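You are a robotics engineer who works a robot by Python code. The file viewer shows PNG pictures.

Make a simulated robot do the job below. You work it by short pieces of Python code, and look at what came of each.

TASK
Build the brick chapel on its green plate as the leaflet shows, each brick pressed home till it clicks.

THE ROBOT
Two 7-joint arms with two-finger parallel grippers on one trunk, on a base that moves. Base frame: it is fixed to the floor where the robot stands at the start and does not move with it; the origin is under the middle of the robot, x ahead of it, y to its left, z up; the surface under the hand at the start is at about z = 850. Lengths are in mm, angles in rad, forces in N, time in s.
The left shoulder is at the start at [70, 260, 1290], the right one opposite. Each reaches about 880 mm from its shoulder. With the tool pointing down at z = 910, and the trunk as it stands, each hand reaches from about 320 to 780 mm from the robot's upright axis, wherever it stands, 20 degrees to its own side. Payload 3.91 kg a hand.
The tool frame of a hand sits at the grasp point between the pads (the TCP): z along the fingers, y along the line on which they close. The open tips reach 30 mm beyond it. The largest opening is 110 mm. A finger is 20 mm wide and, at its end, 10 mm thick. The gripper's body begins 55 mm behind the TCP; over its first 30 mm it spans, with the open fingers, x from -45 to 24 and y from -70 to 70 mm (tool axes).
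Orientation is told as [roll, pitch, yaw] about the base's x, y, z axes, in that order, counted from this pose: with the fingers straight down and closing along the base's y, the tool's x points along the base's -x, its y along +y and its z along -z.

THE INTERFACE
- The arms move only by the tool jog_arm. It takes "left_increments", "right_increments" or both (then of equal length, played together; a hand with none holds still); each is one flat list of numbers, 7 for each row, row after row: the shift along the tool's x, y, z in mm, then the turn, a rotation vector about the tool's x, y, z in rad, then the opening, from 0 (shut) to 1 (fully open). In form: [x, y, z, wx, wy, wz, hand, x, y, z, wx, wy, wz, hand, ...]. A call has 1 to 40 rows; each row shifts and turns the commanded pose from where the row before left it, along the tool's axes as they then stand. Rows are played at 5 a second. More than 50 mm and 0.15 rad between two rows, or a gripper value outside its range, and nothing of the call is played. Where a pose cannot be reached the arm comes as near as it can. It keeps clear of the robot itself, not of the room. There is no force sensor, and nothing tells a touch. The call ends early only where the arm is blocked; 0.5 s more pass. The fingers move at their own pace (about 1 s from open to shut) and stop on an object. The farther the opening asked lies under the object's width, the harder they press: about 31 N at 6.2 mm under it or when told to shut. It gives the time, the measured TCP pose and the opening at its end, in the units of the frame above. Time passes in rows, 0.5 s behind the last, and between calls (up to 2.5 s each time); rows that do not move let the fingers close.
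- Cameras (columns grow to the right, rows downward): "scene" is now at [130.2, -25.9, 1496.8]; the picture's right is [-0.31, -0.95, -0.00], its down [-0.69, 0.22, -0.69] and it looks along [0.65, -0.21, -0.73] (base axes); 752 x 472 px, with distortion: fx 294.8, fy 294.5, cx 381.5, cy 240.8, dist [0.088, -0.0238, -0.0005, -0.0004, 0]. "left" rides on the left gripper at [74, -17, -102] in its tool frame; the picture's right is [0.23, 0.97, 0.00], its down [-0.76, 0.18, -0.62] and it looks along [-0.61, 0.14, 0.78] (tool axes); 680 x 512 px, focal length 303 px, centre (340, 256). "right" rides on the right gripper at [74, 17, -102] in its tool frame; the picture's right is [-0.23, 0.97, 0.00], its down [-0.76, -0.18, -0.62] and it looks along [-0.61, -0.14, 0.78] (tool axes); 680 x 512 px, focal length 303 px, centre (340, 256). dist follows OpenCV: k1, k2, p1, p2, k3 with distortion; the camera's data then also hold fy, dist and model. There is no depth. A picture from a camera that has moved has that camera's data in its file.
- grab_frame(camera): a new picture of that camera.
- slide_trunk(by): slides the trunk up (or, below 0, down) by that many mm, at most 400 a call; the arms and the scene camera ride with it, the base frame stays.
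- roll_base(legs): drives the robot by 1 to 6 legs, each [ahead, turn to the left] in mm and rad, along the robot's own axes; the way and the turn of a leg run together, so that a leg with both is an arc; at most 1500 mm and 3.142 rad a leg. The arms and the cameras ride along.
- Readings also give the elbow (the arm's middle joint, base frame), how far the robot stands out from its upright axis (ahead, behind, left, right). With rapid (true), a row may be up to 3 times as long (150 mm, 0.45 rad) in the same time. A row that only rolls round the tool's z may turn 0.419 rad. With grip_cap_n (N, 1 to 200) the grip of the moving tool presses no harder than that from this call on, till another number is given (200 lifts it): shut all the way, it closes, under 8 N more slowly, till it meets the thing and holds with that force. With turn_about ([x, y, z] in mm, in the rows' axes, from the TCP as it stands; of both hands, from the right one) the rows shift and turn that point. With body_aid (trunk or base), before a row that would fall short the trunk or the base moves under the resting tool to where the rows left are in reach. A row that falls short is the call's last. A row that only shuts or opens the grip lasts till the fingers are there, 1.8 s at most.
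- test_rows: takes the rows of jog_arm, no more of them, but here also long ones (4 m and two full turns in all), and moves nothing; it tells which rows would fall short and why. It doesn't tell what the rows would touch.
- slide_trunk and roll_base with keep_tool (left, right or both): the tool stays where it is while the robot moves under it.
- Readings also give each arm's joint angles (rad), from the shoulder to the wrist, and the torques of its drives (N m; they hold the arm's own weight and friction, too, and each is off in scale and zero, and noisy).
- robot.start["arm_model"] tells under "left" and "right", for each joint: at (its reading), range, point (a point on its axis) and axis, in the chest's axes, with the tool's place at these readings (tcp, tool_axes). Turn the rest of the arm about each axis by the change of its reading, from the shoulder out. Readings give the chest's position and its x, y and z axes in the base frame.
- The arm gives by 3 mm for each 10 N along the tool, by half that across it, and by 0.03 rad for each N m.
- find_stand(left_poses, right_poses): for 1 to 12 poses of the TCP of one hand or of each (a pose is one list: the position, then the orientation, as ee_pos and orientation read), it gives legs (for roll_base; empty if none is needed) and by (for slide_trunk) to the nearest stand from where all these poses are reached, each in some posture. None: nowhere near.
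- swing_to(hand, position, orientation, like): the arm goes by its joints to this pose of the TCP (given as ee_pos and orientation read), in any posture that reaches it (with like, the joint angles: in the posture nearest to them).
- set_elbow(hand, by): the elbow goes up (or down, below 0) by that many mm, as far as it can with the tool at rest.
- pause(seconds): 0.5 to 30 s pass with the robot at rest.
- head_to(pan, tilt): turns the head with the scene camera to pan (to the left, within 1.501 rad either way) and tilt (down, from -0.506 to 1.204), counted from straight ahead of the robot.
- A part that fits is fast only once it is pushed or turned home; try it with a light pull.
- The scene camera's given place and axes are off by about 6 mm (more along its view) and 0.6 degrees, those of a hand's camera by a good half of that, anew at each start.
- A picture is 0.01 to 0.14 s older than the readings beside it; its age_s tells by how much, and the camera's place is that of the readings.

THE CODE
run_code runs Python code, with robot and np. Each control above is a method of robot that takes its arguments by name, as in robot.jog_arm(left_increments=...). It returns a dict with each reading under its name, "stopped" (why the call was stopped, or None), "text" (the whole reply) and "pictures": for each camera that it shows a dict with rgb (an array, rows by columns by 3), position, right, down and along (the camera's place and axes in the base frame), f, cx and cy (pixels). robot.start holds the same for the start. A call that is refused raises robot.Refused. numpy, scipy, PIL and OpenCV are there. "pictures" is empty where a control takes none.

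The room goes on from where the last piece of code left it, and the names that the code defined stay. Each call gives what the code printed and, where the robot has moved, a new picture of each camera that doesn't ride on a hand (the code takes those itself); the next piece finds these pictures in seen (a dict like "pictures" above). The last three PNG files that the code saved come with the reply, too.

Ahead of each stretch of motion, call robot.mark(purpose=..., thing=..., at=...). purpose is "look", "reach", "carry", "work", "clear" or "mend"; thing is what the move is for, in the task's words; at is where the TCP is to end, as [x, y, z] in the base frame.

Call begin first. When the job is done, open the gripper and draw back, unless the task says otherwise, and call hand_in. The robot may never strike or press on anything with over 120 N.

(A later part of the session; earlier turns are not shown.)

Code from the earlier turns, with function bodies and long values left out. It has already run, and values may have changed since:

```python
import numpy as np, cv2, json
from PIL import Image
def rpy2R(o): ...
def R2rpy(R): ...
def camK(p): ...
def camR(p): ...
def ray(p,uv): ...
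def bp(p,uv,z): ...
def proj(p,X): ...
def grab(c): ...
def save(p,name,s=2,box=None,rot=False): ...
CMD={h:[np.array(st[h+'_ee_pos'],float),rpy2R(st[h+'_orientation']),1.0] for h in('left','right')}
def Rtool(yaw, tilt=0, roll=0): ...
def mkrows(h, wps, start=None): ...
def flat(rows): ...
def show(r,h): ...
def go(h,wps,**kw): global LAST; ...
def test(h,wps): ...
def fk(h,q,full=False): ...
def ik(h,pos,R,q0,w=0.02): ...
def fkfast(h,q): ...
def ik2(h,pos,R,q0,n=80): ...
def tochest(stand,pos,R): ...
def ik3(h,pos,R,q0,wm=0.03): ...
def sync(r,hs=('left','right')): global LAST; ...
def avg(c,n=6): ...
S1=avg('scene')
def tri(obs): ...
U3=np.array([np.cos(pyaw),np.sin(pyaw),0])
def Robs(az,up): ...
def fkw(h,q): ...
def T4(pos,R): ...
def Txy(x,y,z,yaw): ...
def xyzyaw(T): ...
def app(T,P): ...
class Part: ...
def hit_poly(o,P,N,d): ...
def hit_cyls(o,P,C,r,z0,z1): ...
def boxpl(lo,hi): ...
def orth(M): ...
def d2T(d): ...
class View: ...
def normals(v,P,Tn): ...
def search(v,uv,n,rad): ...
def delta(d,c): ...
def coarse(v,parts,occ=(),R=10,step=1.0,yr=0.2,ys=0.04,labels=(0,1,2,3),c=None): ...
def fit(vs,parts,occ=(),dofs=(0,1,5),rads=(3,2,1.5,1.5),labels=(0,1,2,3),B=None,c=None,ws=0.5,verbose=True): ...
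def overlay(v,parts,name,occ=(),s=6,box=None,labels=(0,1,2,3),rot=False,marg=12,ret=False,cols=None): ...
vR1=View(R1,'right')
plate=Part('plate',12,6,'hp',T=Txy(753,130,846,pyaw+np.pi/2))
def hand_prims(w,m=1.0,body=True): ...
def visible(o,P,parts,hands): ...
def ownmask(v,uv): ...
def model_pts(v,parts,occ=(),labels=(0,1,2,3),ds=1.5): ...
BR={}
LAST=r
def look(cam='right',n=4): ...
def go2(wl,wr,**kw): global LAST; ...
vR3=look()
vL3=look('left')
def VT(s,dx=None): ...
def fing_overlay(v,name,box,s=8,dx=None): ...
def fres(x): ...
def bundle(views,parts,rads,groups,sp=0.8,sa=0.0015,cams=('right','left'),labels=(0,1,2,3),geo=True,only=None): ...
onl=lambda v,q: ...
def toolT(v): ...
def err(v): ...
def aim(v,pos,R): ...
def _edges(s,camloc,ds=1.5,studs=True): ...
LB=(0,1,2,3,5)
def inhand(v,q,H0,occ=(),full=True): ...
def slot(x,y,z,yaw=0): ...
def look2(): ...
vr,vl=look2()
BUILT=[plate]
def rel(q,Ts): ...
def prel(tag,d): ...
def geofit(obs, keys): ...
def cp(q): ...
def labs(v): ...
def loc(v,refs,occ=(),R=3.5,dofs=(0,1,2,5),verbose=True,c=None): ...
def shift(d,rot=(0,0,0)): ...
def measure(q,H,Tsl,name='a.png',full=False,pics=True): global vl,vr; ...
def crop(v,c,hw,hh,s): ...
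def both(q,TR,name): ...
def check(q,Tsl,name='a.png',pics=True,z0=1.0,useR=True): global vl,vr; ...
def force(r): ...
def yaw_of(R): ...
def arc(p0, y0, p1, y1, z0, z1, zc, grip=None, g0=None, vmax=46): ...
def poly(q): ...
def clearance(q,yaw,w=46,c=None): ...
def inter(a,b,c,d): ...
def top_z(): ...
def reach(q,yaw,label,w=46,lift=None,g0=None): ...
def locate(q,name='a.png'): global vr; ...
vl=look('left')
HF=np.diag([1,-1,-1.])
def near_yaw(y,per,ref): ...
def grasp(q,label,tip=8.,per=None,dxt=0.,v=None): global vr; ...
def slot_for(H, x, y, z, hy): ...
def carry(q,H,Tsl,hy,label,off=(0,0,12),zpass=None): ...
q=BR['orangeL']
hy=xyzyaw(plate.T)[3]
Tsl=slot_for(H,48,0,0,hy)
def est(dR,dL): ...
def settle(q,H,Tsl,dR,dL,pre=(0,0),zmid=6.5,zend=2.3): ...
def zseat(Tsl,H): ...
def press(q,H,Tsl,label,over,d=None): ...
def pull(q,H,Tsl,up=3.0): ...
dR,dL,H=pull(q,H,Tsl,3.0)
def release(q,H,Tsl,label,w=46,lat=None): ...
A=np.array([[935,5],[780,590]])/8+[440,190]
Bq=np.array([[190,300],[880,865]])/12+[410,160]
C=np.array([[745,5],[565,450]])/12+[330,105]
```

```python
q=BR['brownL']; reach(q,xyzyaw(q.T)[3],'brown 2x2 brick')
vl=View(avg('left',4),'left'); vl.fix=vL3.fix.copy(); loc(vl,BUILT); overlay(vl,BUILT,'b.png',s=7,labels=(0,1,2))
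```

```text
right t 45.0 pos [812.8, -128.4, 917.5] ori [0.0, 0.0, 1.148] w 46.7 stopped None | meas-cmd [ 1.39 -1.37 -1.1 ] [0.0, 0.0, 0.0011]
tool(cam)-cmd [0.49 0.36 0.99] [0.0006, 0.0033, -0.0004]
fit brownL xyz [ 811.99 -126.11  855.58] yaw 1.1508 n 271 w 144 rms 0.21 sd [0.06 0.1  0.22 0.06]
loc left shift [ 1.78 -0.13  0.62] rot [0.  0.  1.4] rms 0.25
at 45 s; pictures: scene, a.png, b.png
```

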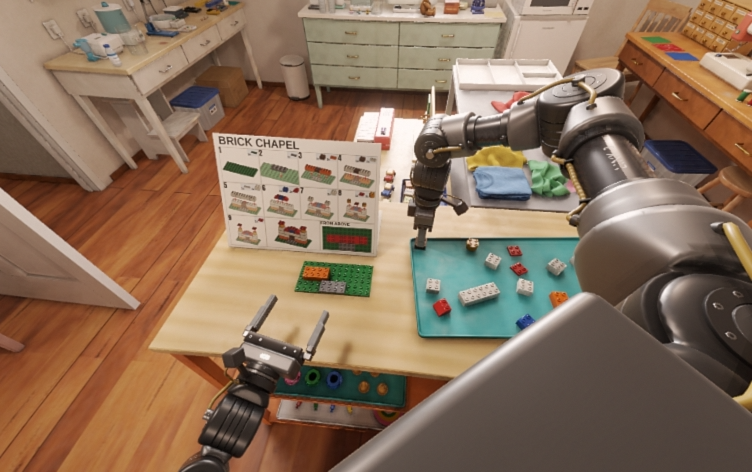

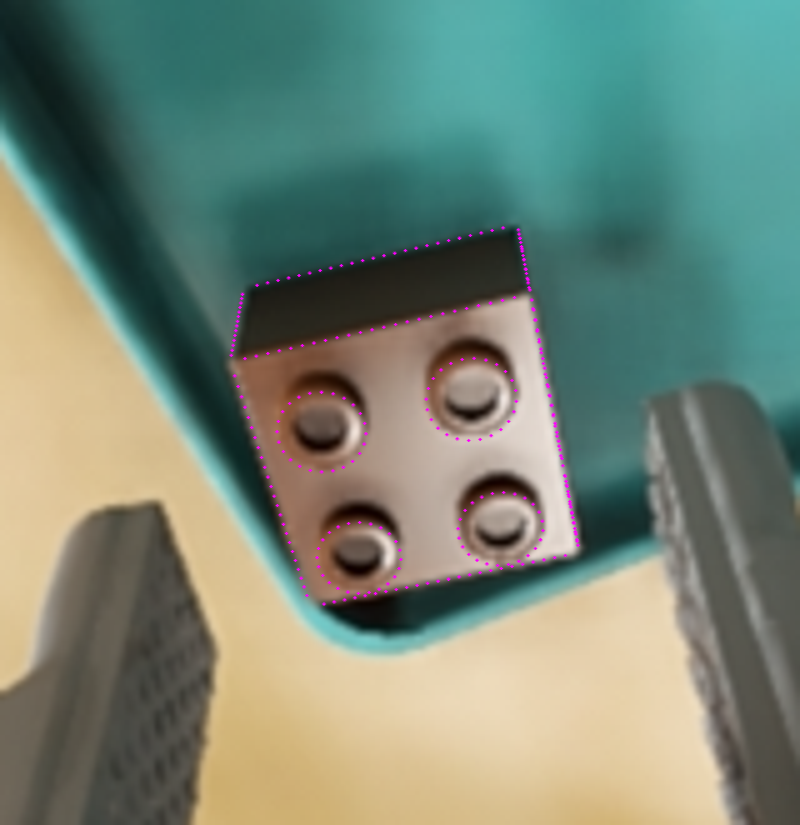

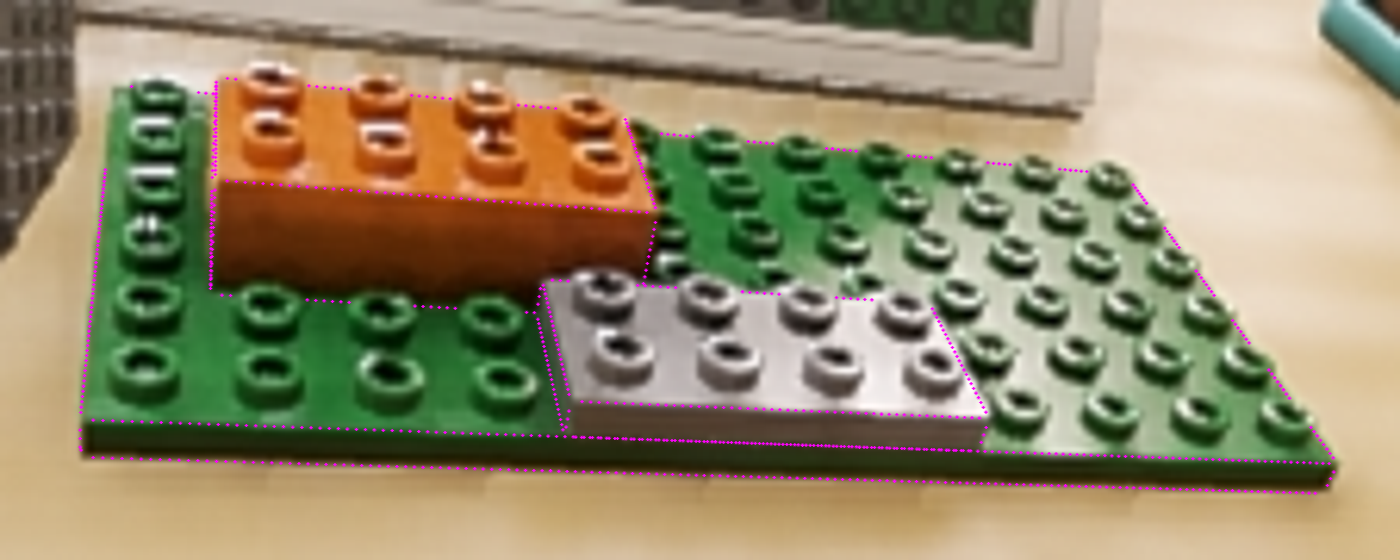

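```python
LA=np.array([799.,8,850]); LBt=np.array([917.,408,850]); LT=np.array([954.,-38,1098])
le=(LBt-LA)/np.linalg.norm(LBt-LA); lu=(LT-LA)-le*((LT-LA)@le); LH=np.linalg.norm(lu); lu/=LH; ln_=np.cross(le,lu)
HP=np.array([[x,y,z] for x in(-12,12) for y in(-34,34) for z in(30,0)]+[[x,y,z] for x in(-45,0,26) for y in(-72,0,72) for z in(-55,-100)]+[[x,y,z] for x in(60,105) for y in(-5,40) for z in(-85,-125)]+[[60*np.cos(a),60*np.sin(a),z] for a in np.arange(8)*np.pi/4 for z in(-150,-200,-250)])
def leaf_clear(p,R):
    P=HP@R.T+p-LA; a=np.clip(P@le,0,420); b=np.clip(P@lu,0,LH); return np.linalg.norm(P-a[:,None]*le-b[:,None]*lu,axis=1).min()
_arc=arc
def arc(p0,y0,p1,y1,z0,z1,zc,grip=None,g0=None,vmax=44):
    for bow in(0,10,20,30,40):
        w=_arc(p0,y0,p1,y1,z0,z1,zc,grip,g0,vmax); a=np.array(p0[:2]);b=np.array(p1[:2]); out=[]
        for x in w:
            s=np.clip((x[0][:2]-a)@(b-a)/((b-a)@(b-a)+1e-9),0,1); out.append((x[0]-U3*bow*np.sin(np.pi*s),*x[1:]))
        c=min(leaf_clear(x[0],x[1] if x[1] is not None else Rtool(y0)) for x in out)
        if c>32: break
    print('bow',bow,'leaflet clearance %.0f'%c,'rows',len(out))
    return out
H=grasp(q,'brown 2x2 brick',12.5)
assert 29<LAST['right_grip_width']<33
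Tsl=slot_for(H,0,0,0,hy)
carry(q,H,Tsl,hy,'brown 2x2 brick',(-4,-1.5,13))
dR,dL,H=measure(q,H,Tsl)
```

```text
right t 46.4 pos [812.1, -126.7, 897.4] ori [0.0, 0.0, 1.149] w 30.5 stopped None | meas-cmd [ 1.06 -0.44  0.3 ] [0.0006, 0.0033, -0.0022]
tool(cam)-cmd [ 0.01 -0.63 -0.37] [0.0023, 0.007, -0.0029]
in hand [-0.47  0.52 42.66] rot [0.0, 0.0, -0.0121] rms 0.26
bow 20 leaflet clearance 34 rows 11
right t 49.5 pos [748.1, 118.4, 911.4] ori [-0.001, -0.002, 1.265] w 30.5 stopped None | meas-cmd [-1.55 -0.56 -0.59] [0.0036, -0.0016, 0.001]
tool(cam)-cmd [-0.69 -1.13  0.54] [0.0011, -0.0023, 0.0018]
loc right shift [ 0.76 -2.16  1.03] rot [4.4 8.3 3.7] rms 0.27
in hand [-0.16  0.62 42.41] rot [0.0, -0.0, -0.0176] rms 0.28
R d(left,front,up) -5.27 -0.71 12.78  rot mrad -11.6 2.0 3.6
loc left shift [1.5  0.07 0.78] rot [ 0.   0.  -0.5] rms 0.25
L d(left,front,up) -6.11 -0.71 13.73  rot mrad -11.6 2.0 3.6
at 50 s; pictures: scene, a.png
```

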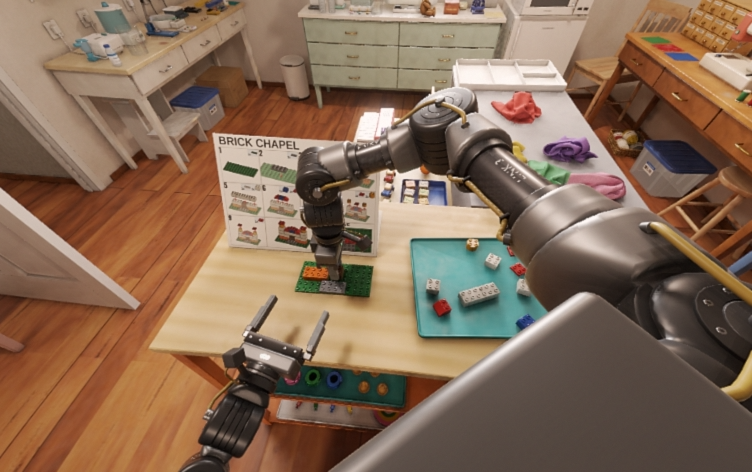

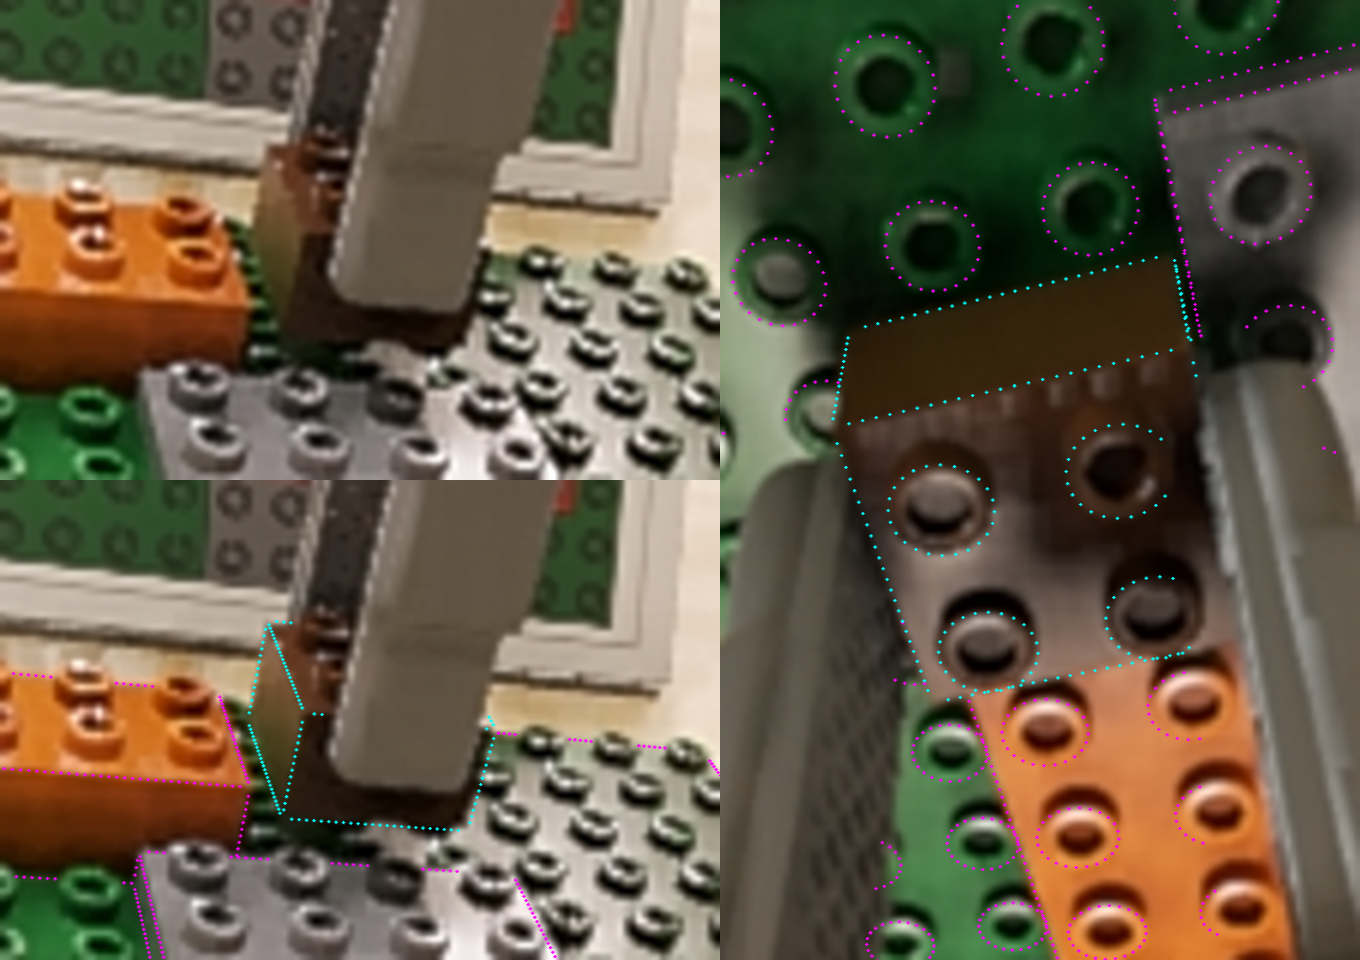

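```python
dR[5]=-0.005
dR,dL,H=settle(q,H,Tsl,dR,dL,pre=(-0.6,-0.5),zmid=7.0,zend=2.0)
```

```text
right t 51.0 pos [749.9, 124.5, 901.9] ori [-0.001, -0.002, 1.263] w 30.5 stopped None | meas-cmd [-0.68  0.01  1.16] [0.0036, -0.0016, -0.006]
[21.51, 0.03, 6.58, -0.34, 0.21, -0.2, 0.16]
tool(cam)-cmd [-1.09 -0.66 -0.03] [0.0014, -0.0013, -0.0037]
loc right shift [ 0.43 -2.11 -0.82] rot [1.7 8.8 3.4] rms 0.27
in hand [-0.37  0.53 42.78] rot [0.0, 0.0, -0.0137] rms 0.27
R d(left,front,up) 0.85 0.01 2.42  rot mrad -10.3 -0.7 -0.5
loc left shift [ 2.18 -0.27  0.6 ] rot [ 0.   0.  -0.7] rms 0.24
L d(left,front,up) -0.06 0.01 0.73  rot mrad -10.3 -0.7 -0.5
at 51 s; pictures: scene, a.png
```

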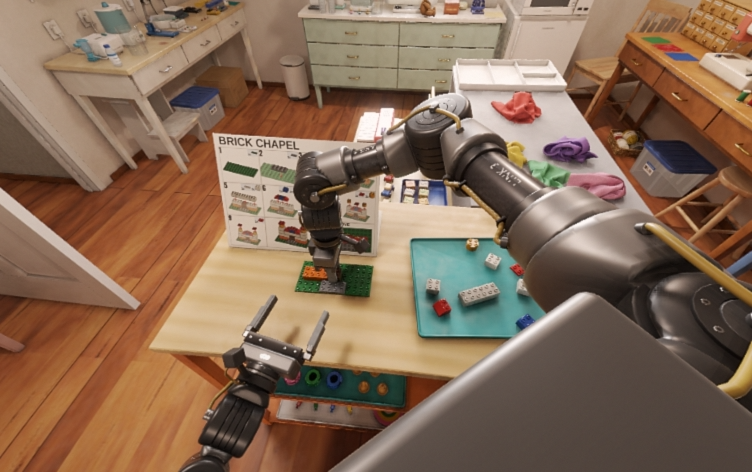

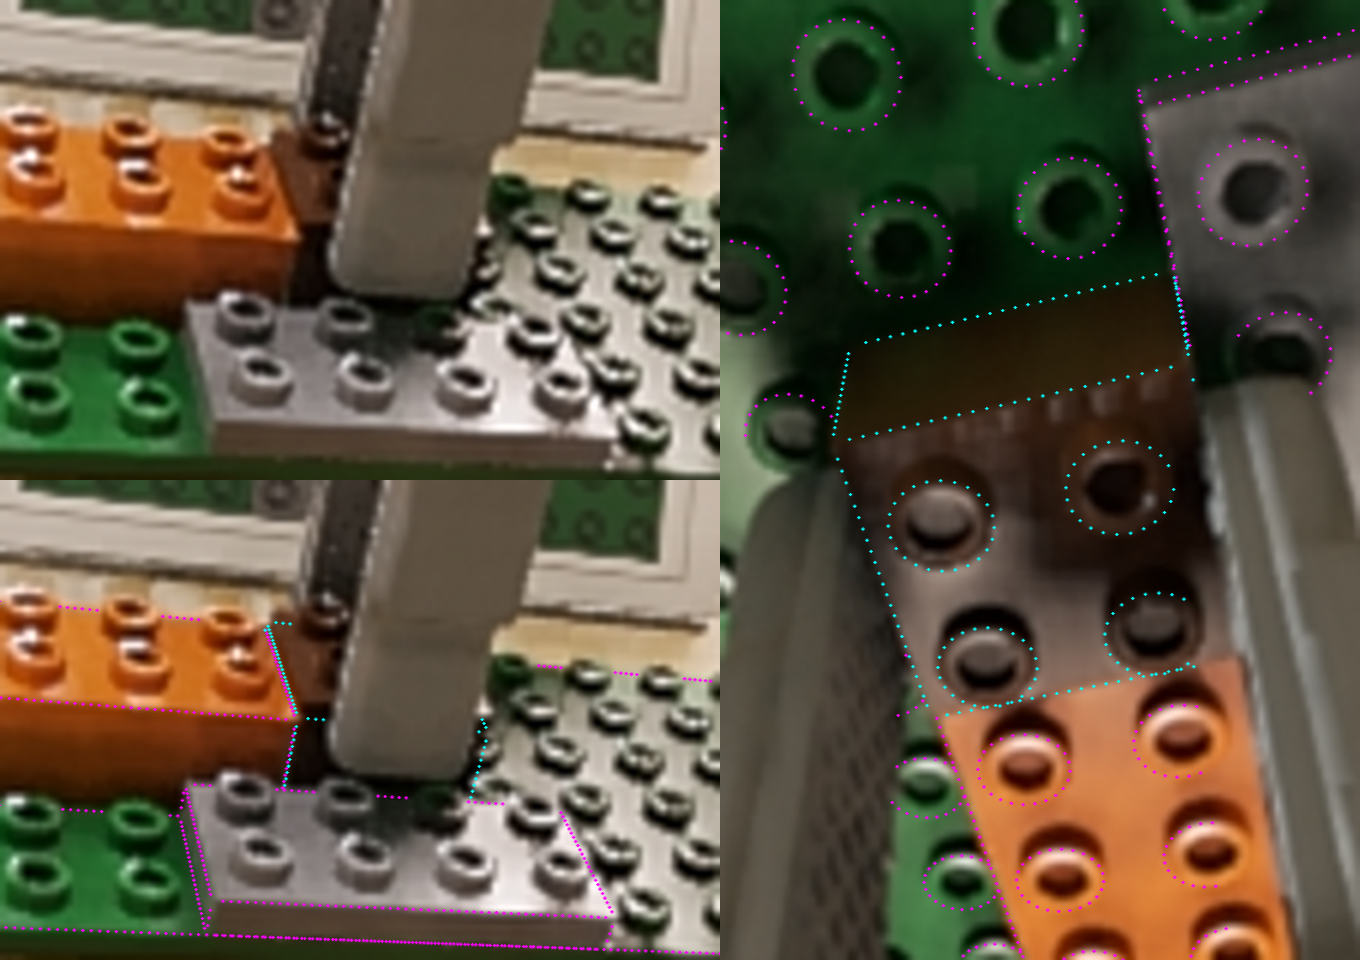

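```python
dR,dL,H=press(q,H,Tsl,'brown 2x2 brick',10.)
```

```text
right t 52.0 pos [750.8, 123.2, 898.3] ori [-0.004, -0.006, 1.265] w 30.5 stopped None | meas-cmd [ 0.22 -1.29  9.19] [0.0065, -0.0056, -0.004]
[14.36, -1.4, 3.99, -0.44, 1.28, -0.24, 0.22] [ 0.49 -0.01  0.24]
tool(cam)-cmd [-1.16 -0.31  8.57] [0.0057, -0.0036, -0.0036]
loc right shift [ 0.44 -1.57 -0.49] rot [4.1 9.1 3.7] rms 0.27
in hand [-0.77  0.42 43.18] rot [0.0, 0.0, -0.0157] rms 0.31
R d(left,front,up) 1.25 -0.15 -1.33  rot mrad -12.3 -3.3 1.3
loc left shift [ 3.11 -0.75  0.65] rot [ 0.   0.  -0.6] rms 0.24
L d(left,front,up) -0.09 -0.15 -0.05  rot mrad -12.3 -3.3 1.3
at 52 s; pictures: scene, a.png
```

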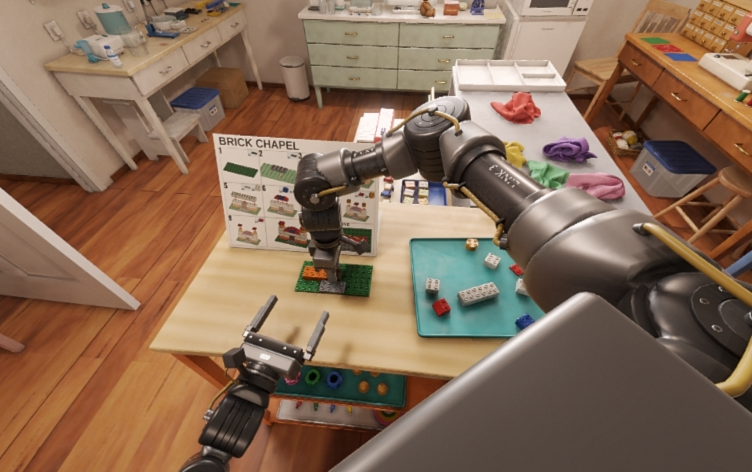

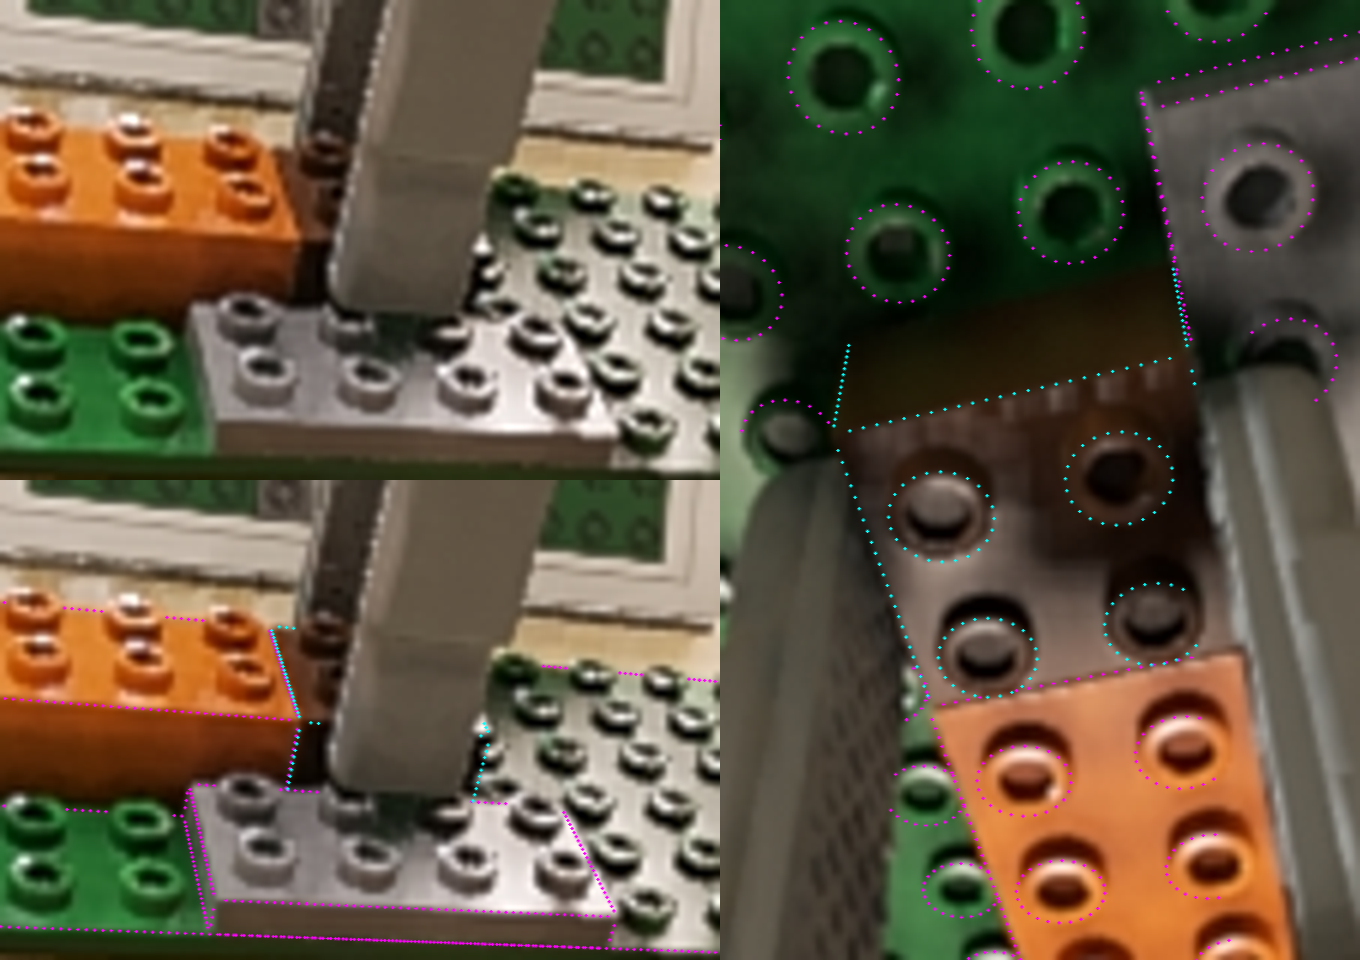

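```python
def fitq(q,views,refs,dofs=(0,1,2,5),rads=(2,1.5,1.2)):
    c=q.T[:3,3].copy(); dofs=list(dofs); B=plate.T[:3,:3]
    for rad in rads:
        Js=[];es=[];Ws=[]
        for v in views:
            P,Tn,L,I=model_pts(v,[q],refs,labs(v),1.2)
            if len(P)==0: continue
            uv,n=normals(v,P,Tn); off,w=search(v,uv,n,rad); w=w*np.where(L>=3,0.35,1)*(1.5 if v.cam=='left' else 1)
            Gd=np.stack([((v.proj(P+0.05*e)-uv)*n).sum(1)/0.05 for e in np.eye(3)],1)
            Js.append(np.c_[Gd@B,np.cross(P-c,Gd)@B/30][:,dofs]); es.append(off); Ws.append(w)
        J,e,w=np.vstack(Js),np.concatenate(es),np.concatenate(Ws); x=np.zeros(len(dofs))
        for it in range(8):
            ww=w/(1+((e-J@x)/(0.35*rad))**2); x=np.linalg.solve(J.T@(J*ww[:,None])+0.05*np.eye(len(dofs)),J.T@(ww*e))
        d=np.zeros(6); d[dofs]=x; q.T=delta(np.r_[B@d[:3],B@d[3:]/30],c)@q.T
LFIX=[vl.fix.copy()]
def measure(q,H,Tsl,name='a.png',upd=False,lift=0.,pics=True):
    # brick pose from the hand pose (fixed H) unless upd
    global vr,vl,TdR
    vr,vl=look2(); refs=[x for x in BUILT if x is not q]
    pre=T4([0,0,0],np.eye(3)); pre[:3,3]=-RS
    vr.fix=np.linalg.inv(vr.tool)@T4(-RS-[0,0,lift],np.eye(3))@vr.tool
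    q.T=toolT(vr)@H; TdR=loc(vr,refs,[q],dofs=range(6),R=2.8)
    q.T=toolT(vr)@H; d0=rel(q,Tsl); prel('by hand ',d0)
    Tl=LT0.copy(); Tl[2,3]-=lift; vl.fix=np.linalg.inv(vl.tool)@Tl
    vl.other=(toolT(vr),vr.w); loc(vl,refs,[q],R=2.1)
    T=q.T.copy()
    if upd: coarse(vr,[q],refs,R=1.2,step=.4,yr=0,ys=.1,labels=LB)
    fitq(q,[vr],refs); dR=rel(q,Tsl); prel('R only  ',dR)
    fitq(q,[vr,vl],refs); d=rel(q,Tsl); prel('both    ',d); H2=np.linalg.inv(toolT(vr))@q.T
    print('H',H2[:3,3],' plate lift %.1f'%(lift+app(TdR,Tsl[:3,3])[2]-Tsl[2,3]),' tool z over seat %.2f'%(toolT(vr)[2,3]-Tsl[2,3]))
    if pics: both(q,q.T.copy(),name)
    return d,d0,H2
RS=np.array([0.3,-1.9,0.]); LT0=vl.tool@vl.fix
H=T4([-0.1,0.55,42.3],HF)
def pull(q,H,Tsl,up=2.2):
    p=CMD['right'][0].copy(); p[2]=zseat(Tsl,H)+up
    r=go('right',[(p,None,None,6.0)])
    return measure(q,H,Tsl,lift=up)
d,d0,_=pull(q,H,Tsl)
```

```text
right t 52.8 pos [752.6, 123.7, 899.7] ori [-0.003, -0.002, 1.265] w 30.5 stopped None | meas-cmd [ 2.02 -0.79 -1.13] [0.003, -0.0035, -0.004]
tool(cam)-cmd [0.5  0.05 0.01] [0.0035, -0.001, -0.004]
loc right shift [1.69 0.62 0.43] rot [ 2.4 10.   3.1] rms 0.27
by hand  d(left,front,up) 0.56 -0.00 -0.42  rot mrad -10.8 -2.4 -14.2
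loc left shift [-1.16 -0.29  0.48] rot [0. 0. 4.] rms 0.23
R only   d(left,front,up) 0.41 0.25 0.30  rot mrad -10.7 -2.5 5.1
both     d(left,front,up) 0.31 0.30 0.49  rot mrad -10.7 -2.5 8.2
H [ 0.15  0.84 41.39]  plate lift 2.6  tool z over seat 41.88
at 53 s; pictures: scene, a.png
```

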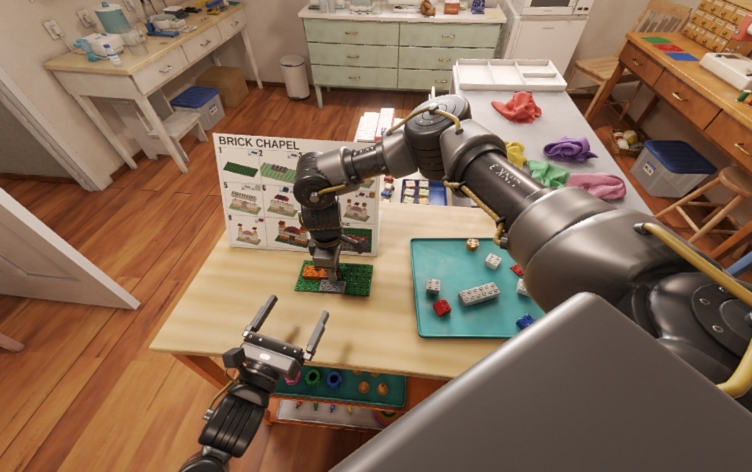

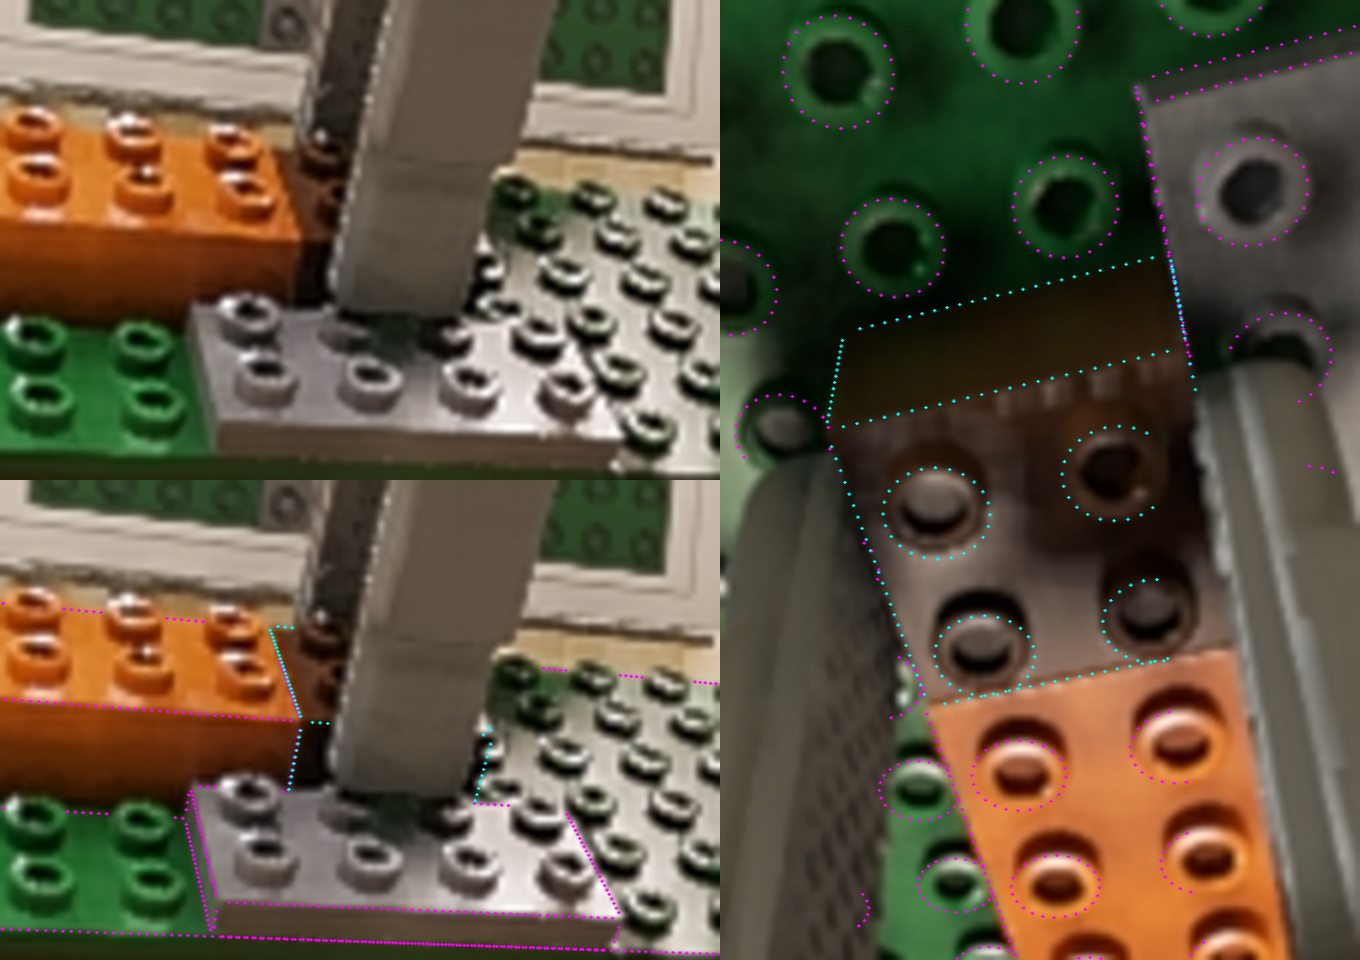

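```python
def release(q,H,Tsl,label,w=46):
    p=CMD['right'][0].copy(); p[2]=zseat(Tsl,H)-0.3
    q.T=Tsl.copy(); BUILT.append(q) if q not in BUILT else None
    up=p.copy(); up[2]=top_z()+30+8
    robot.mark(purpose='clear',thing=label,at=up.tolist())
    r=go('right',[(p,None,None,2.5),(None,None,w/110,5,1),(up,None,None,14)])
def platecheck(name='b.png'):
    global vl,LT0
    vl=View(avg('left',4),'left'); vl.fix=np.linalg.inv(vl.tool)@LT0; loc(vl,BUILT,R=2.8); LT0=vl.tool@vl.fix
    Td=vl.tool@vL3.fix@np.linalg.inv(LT0); print('plate drift (left cam)',app(Td,plate.T[:3,3])-plate.T[:3,3])
    uv=vl.proj(np.vstack([app(x.T,[[a,b,c] for a in(-x.half()[0],x.half()[0]) for b in(-x.half()[1],x.half()[1]) for c in(0,x.h+5)]) for x in BUILT]))
    box=(int(uv[:,0].min())-6,int(uv[:,1].min())-6,int(uv[:,0].max())+6,int(uv[:,1].max())+6)
    A=overlay(vl,BUILT,'',s=6,box=box,labels=(0,1,2),ret=True); A0=np.array(Image.fromarray(vl.p['rgb']).crop(box).resize((A.shape[1],A.shape[0]),Image.LANCZOS))
    Image.fromarray(np.vstack([A0,A])).save(name)
release(q,H,Tsl,'brown 2x2 brick')
q=BR['orangeR']; reach(q,xyzyaw(q.T)[3],'orange 2x4 brick'); print(LAST['right_joint angles'])
platecheck()
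```

```text
right t 54.5 pos [751.3, 124.0, 916.8] ori [-0.003, -0.002, 1.265] w 45.5 stopped None | meas-cmd [ 0.72 -0.49 -1.13] [0.003, -0.0035, -0.004]
bow 0 leaflet clearance 62 rows 20
right t 59.1 pos [555.8, -397.1, 917.8] ori [-0.002, -0.003, 2.893] w 45.5 stopped None | meas-cmd [-0.83 -1.19 -0.8 ] [0.0027, 0.0024, -0.0006]
tool(cam)-cmd [-0.56 -1.9  -1.34] [0.0017, 0.003, 0.0003]
fit orangeR xyz [ 561.11 -390.73  855.18] yaw 2.9128 n 461 w 19 rms 0.31 sd [0.25 0.29 0.82 0.23]
[1.567, 1.862, -2.002, 2.053, -1.182, -0.192, -0.827]
loc left shift [-1.19  0.79  1.38] rot [0.  0.  0.8] rms 0.25
plate drift (left cam) [3.   1.38 0.38]
at 59 s; pictures: scene, a.png, b.png
```

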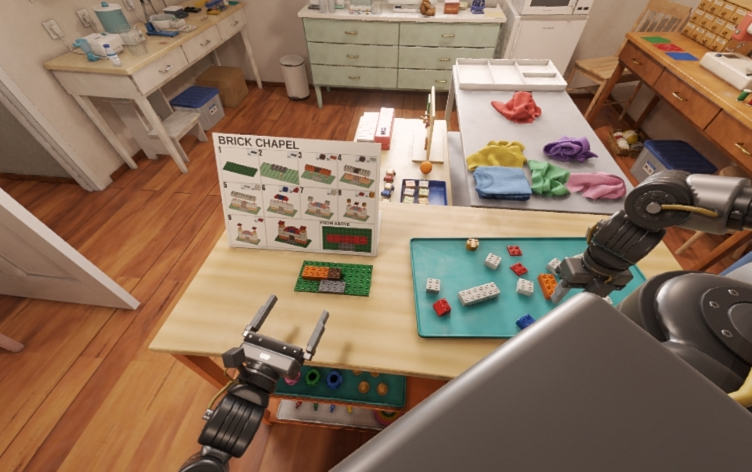

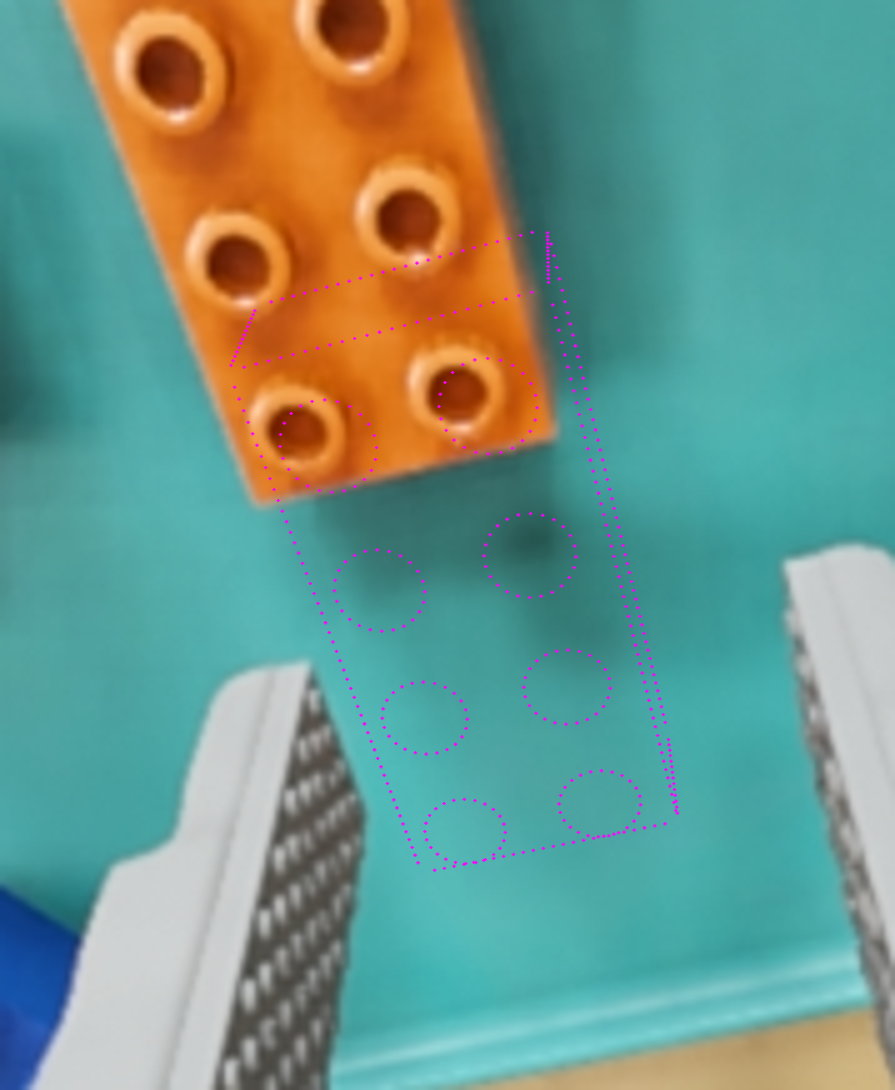

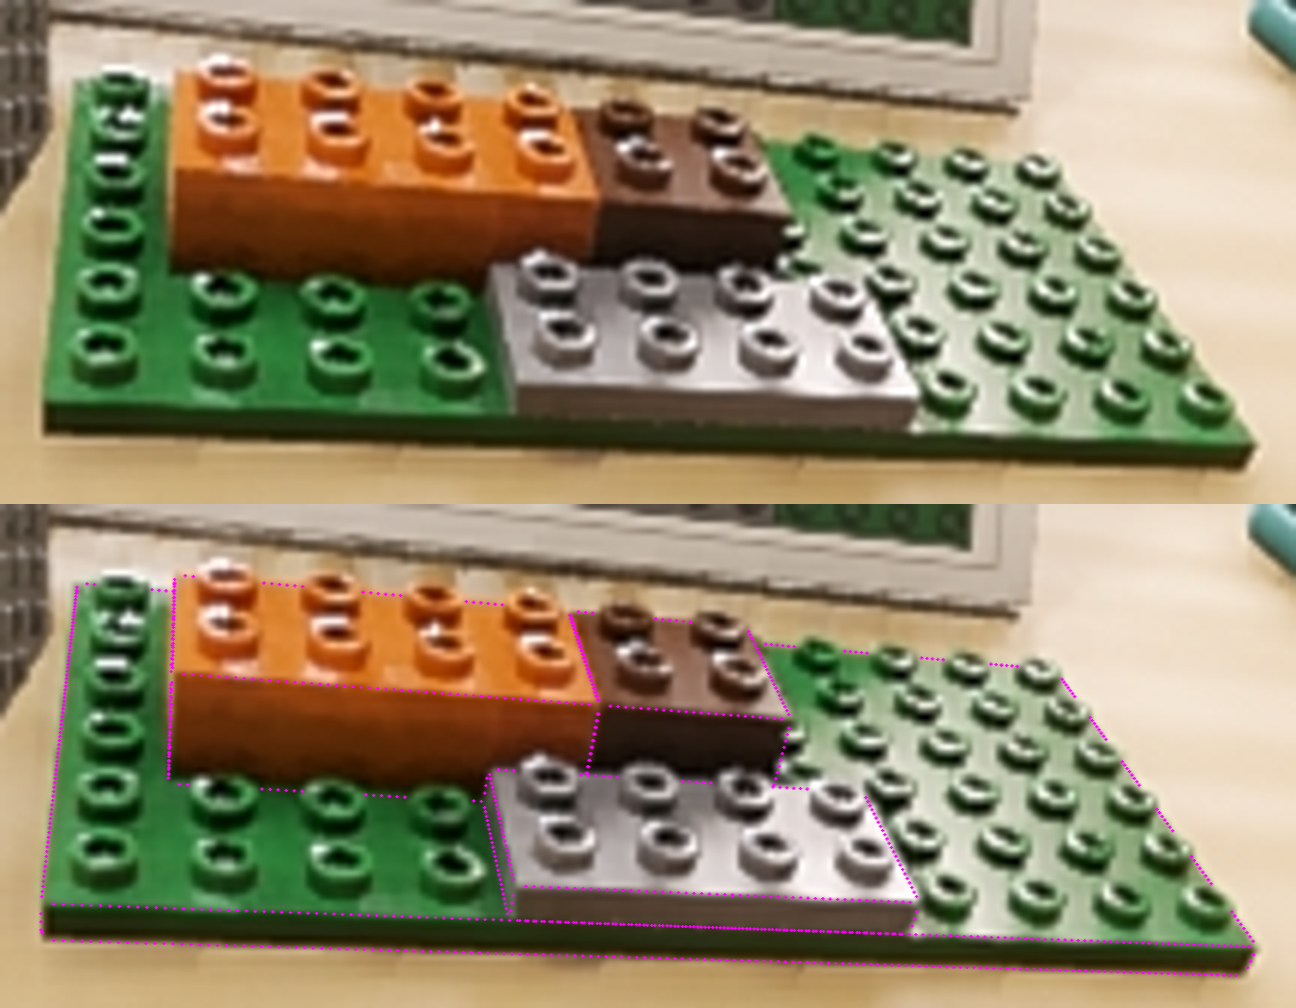

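```python
save(vr.p,'a.png',2); 
Sx=avg('scene'); box=(400,225,660,345)
A=np.array(Image.fromarray(S1['rgb']).crop(box).resize((1300,600),Image.LANCZOS)); Bm=np.array(Image.fromarray(Sx['rgb']).crop(box).resize((1300,600),Image.LANCZOS))
Image.fromarray(np.vstack([A,Bm])).save('b.png')
box=(480,160,680,340)
A=np.array(Image.fromarray(vL3.p['rgb']).crop(box).resize((800,720),Image.LANCZOS)); Bm=np.array(Image.fromarray(vl.p['rgb']).crop(box).resize((800,720),Image.LANCZOS))
Image.fromarray(np.hstack([A,Bm])).save('c.png')
print(LAST['text'])
```

```text
time_s: 59.1
left_ee_pos: [607.8, 212.6, 943.3]
left_orientation: [-3.087, 1.514, -0.472]
left_grip_width: 110.1
left_joint angles: [0.417, 0.422, -1.395, 1.836, 0.489, -0.115, -2.686]
left_joint torques: [13.08, -1.35, 4.91, 6.16, 0.93, 0.87, -0.15]
left_elbow: [241.1, 536.3, 964.9]
right_ee_pos: [555.8, -397.1, 917.8]
right_orientation: [-0.002, -0.003, 2.893]
right_grip_width: 45.5
right_joint angles: [1.567, 1.862, -2.002, 2.053, -1.182, -0.192, -0.827]
right_joint torques: [1.54, 1.34, 7.51, 1.15, 0.01, -0.16, 0.17]
right_elbow: [367.1, -502.0, 1275.1]
right joints allow a turn about the tool's z of: [3.84, -2.094]
trunk travel left (down, up): [-800.0, 140.0]
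robot x, y, heading: [167.6, 97.4, 0.347]
stands out: [522.0, 284.0, 452.0, 695.0]
chest position: [170.0, 96.9, 1289.2]
chest axes: [[0.9414, 0.3374, -0.0001], [-0.3374, 0.9414, 0.0002], [0.0001, -0.0001, 1.0]]
head pan, tilt: [-0.548, 0.85]
at 59 s; pictures: a.png, b.png, c.png
```

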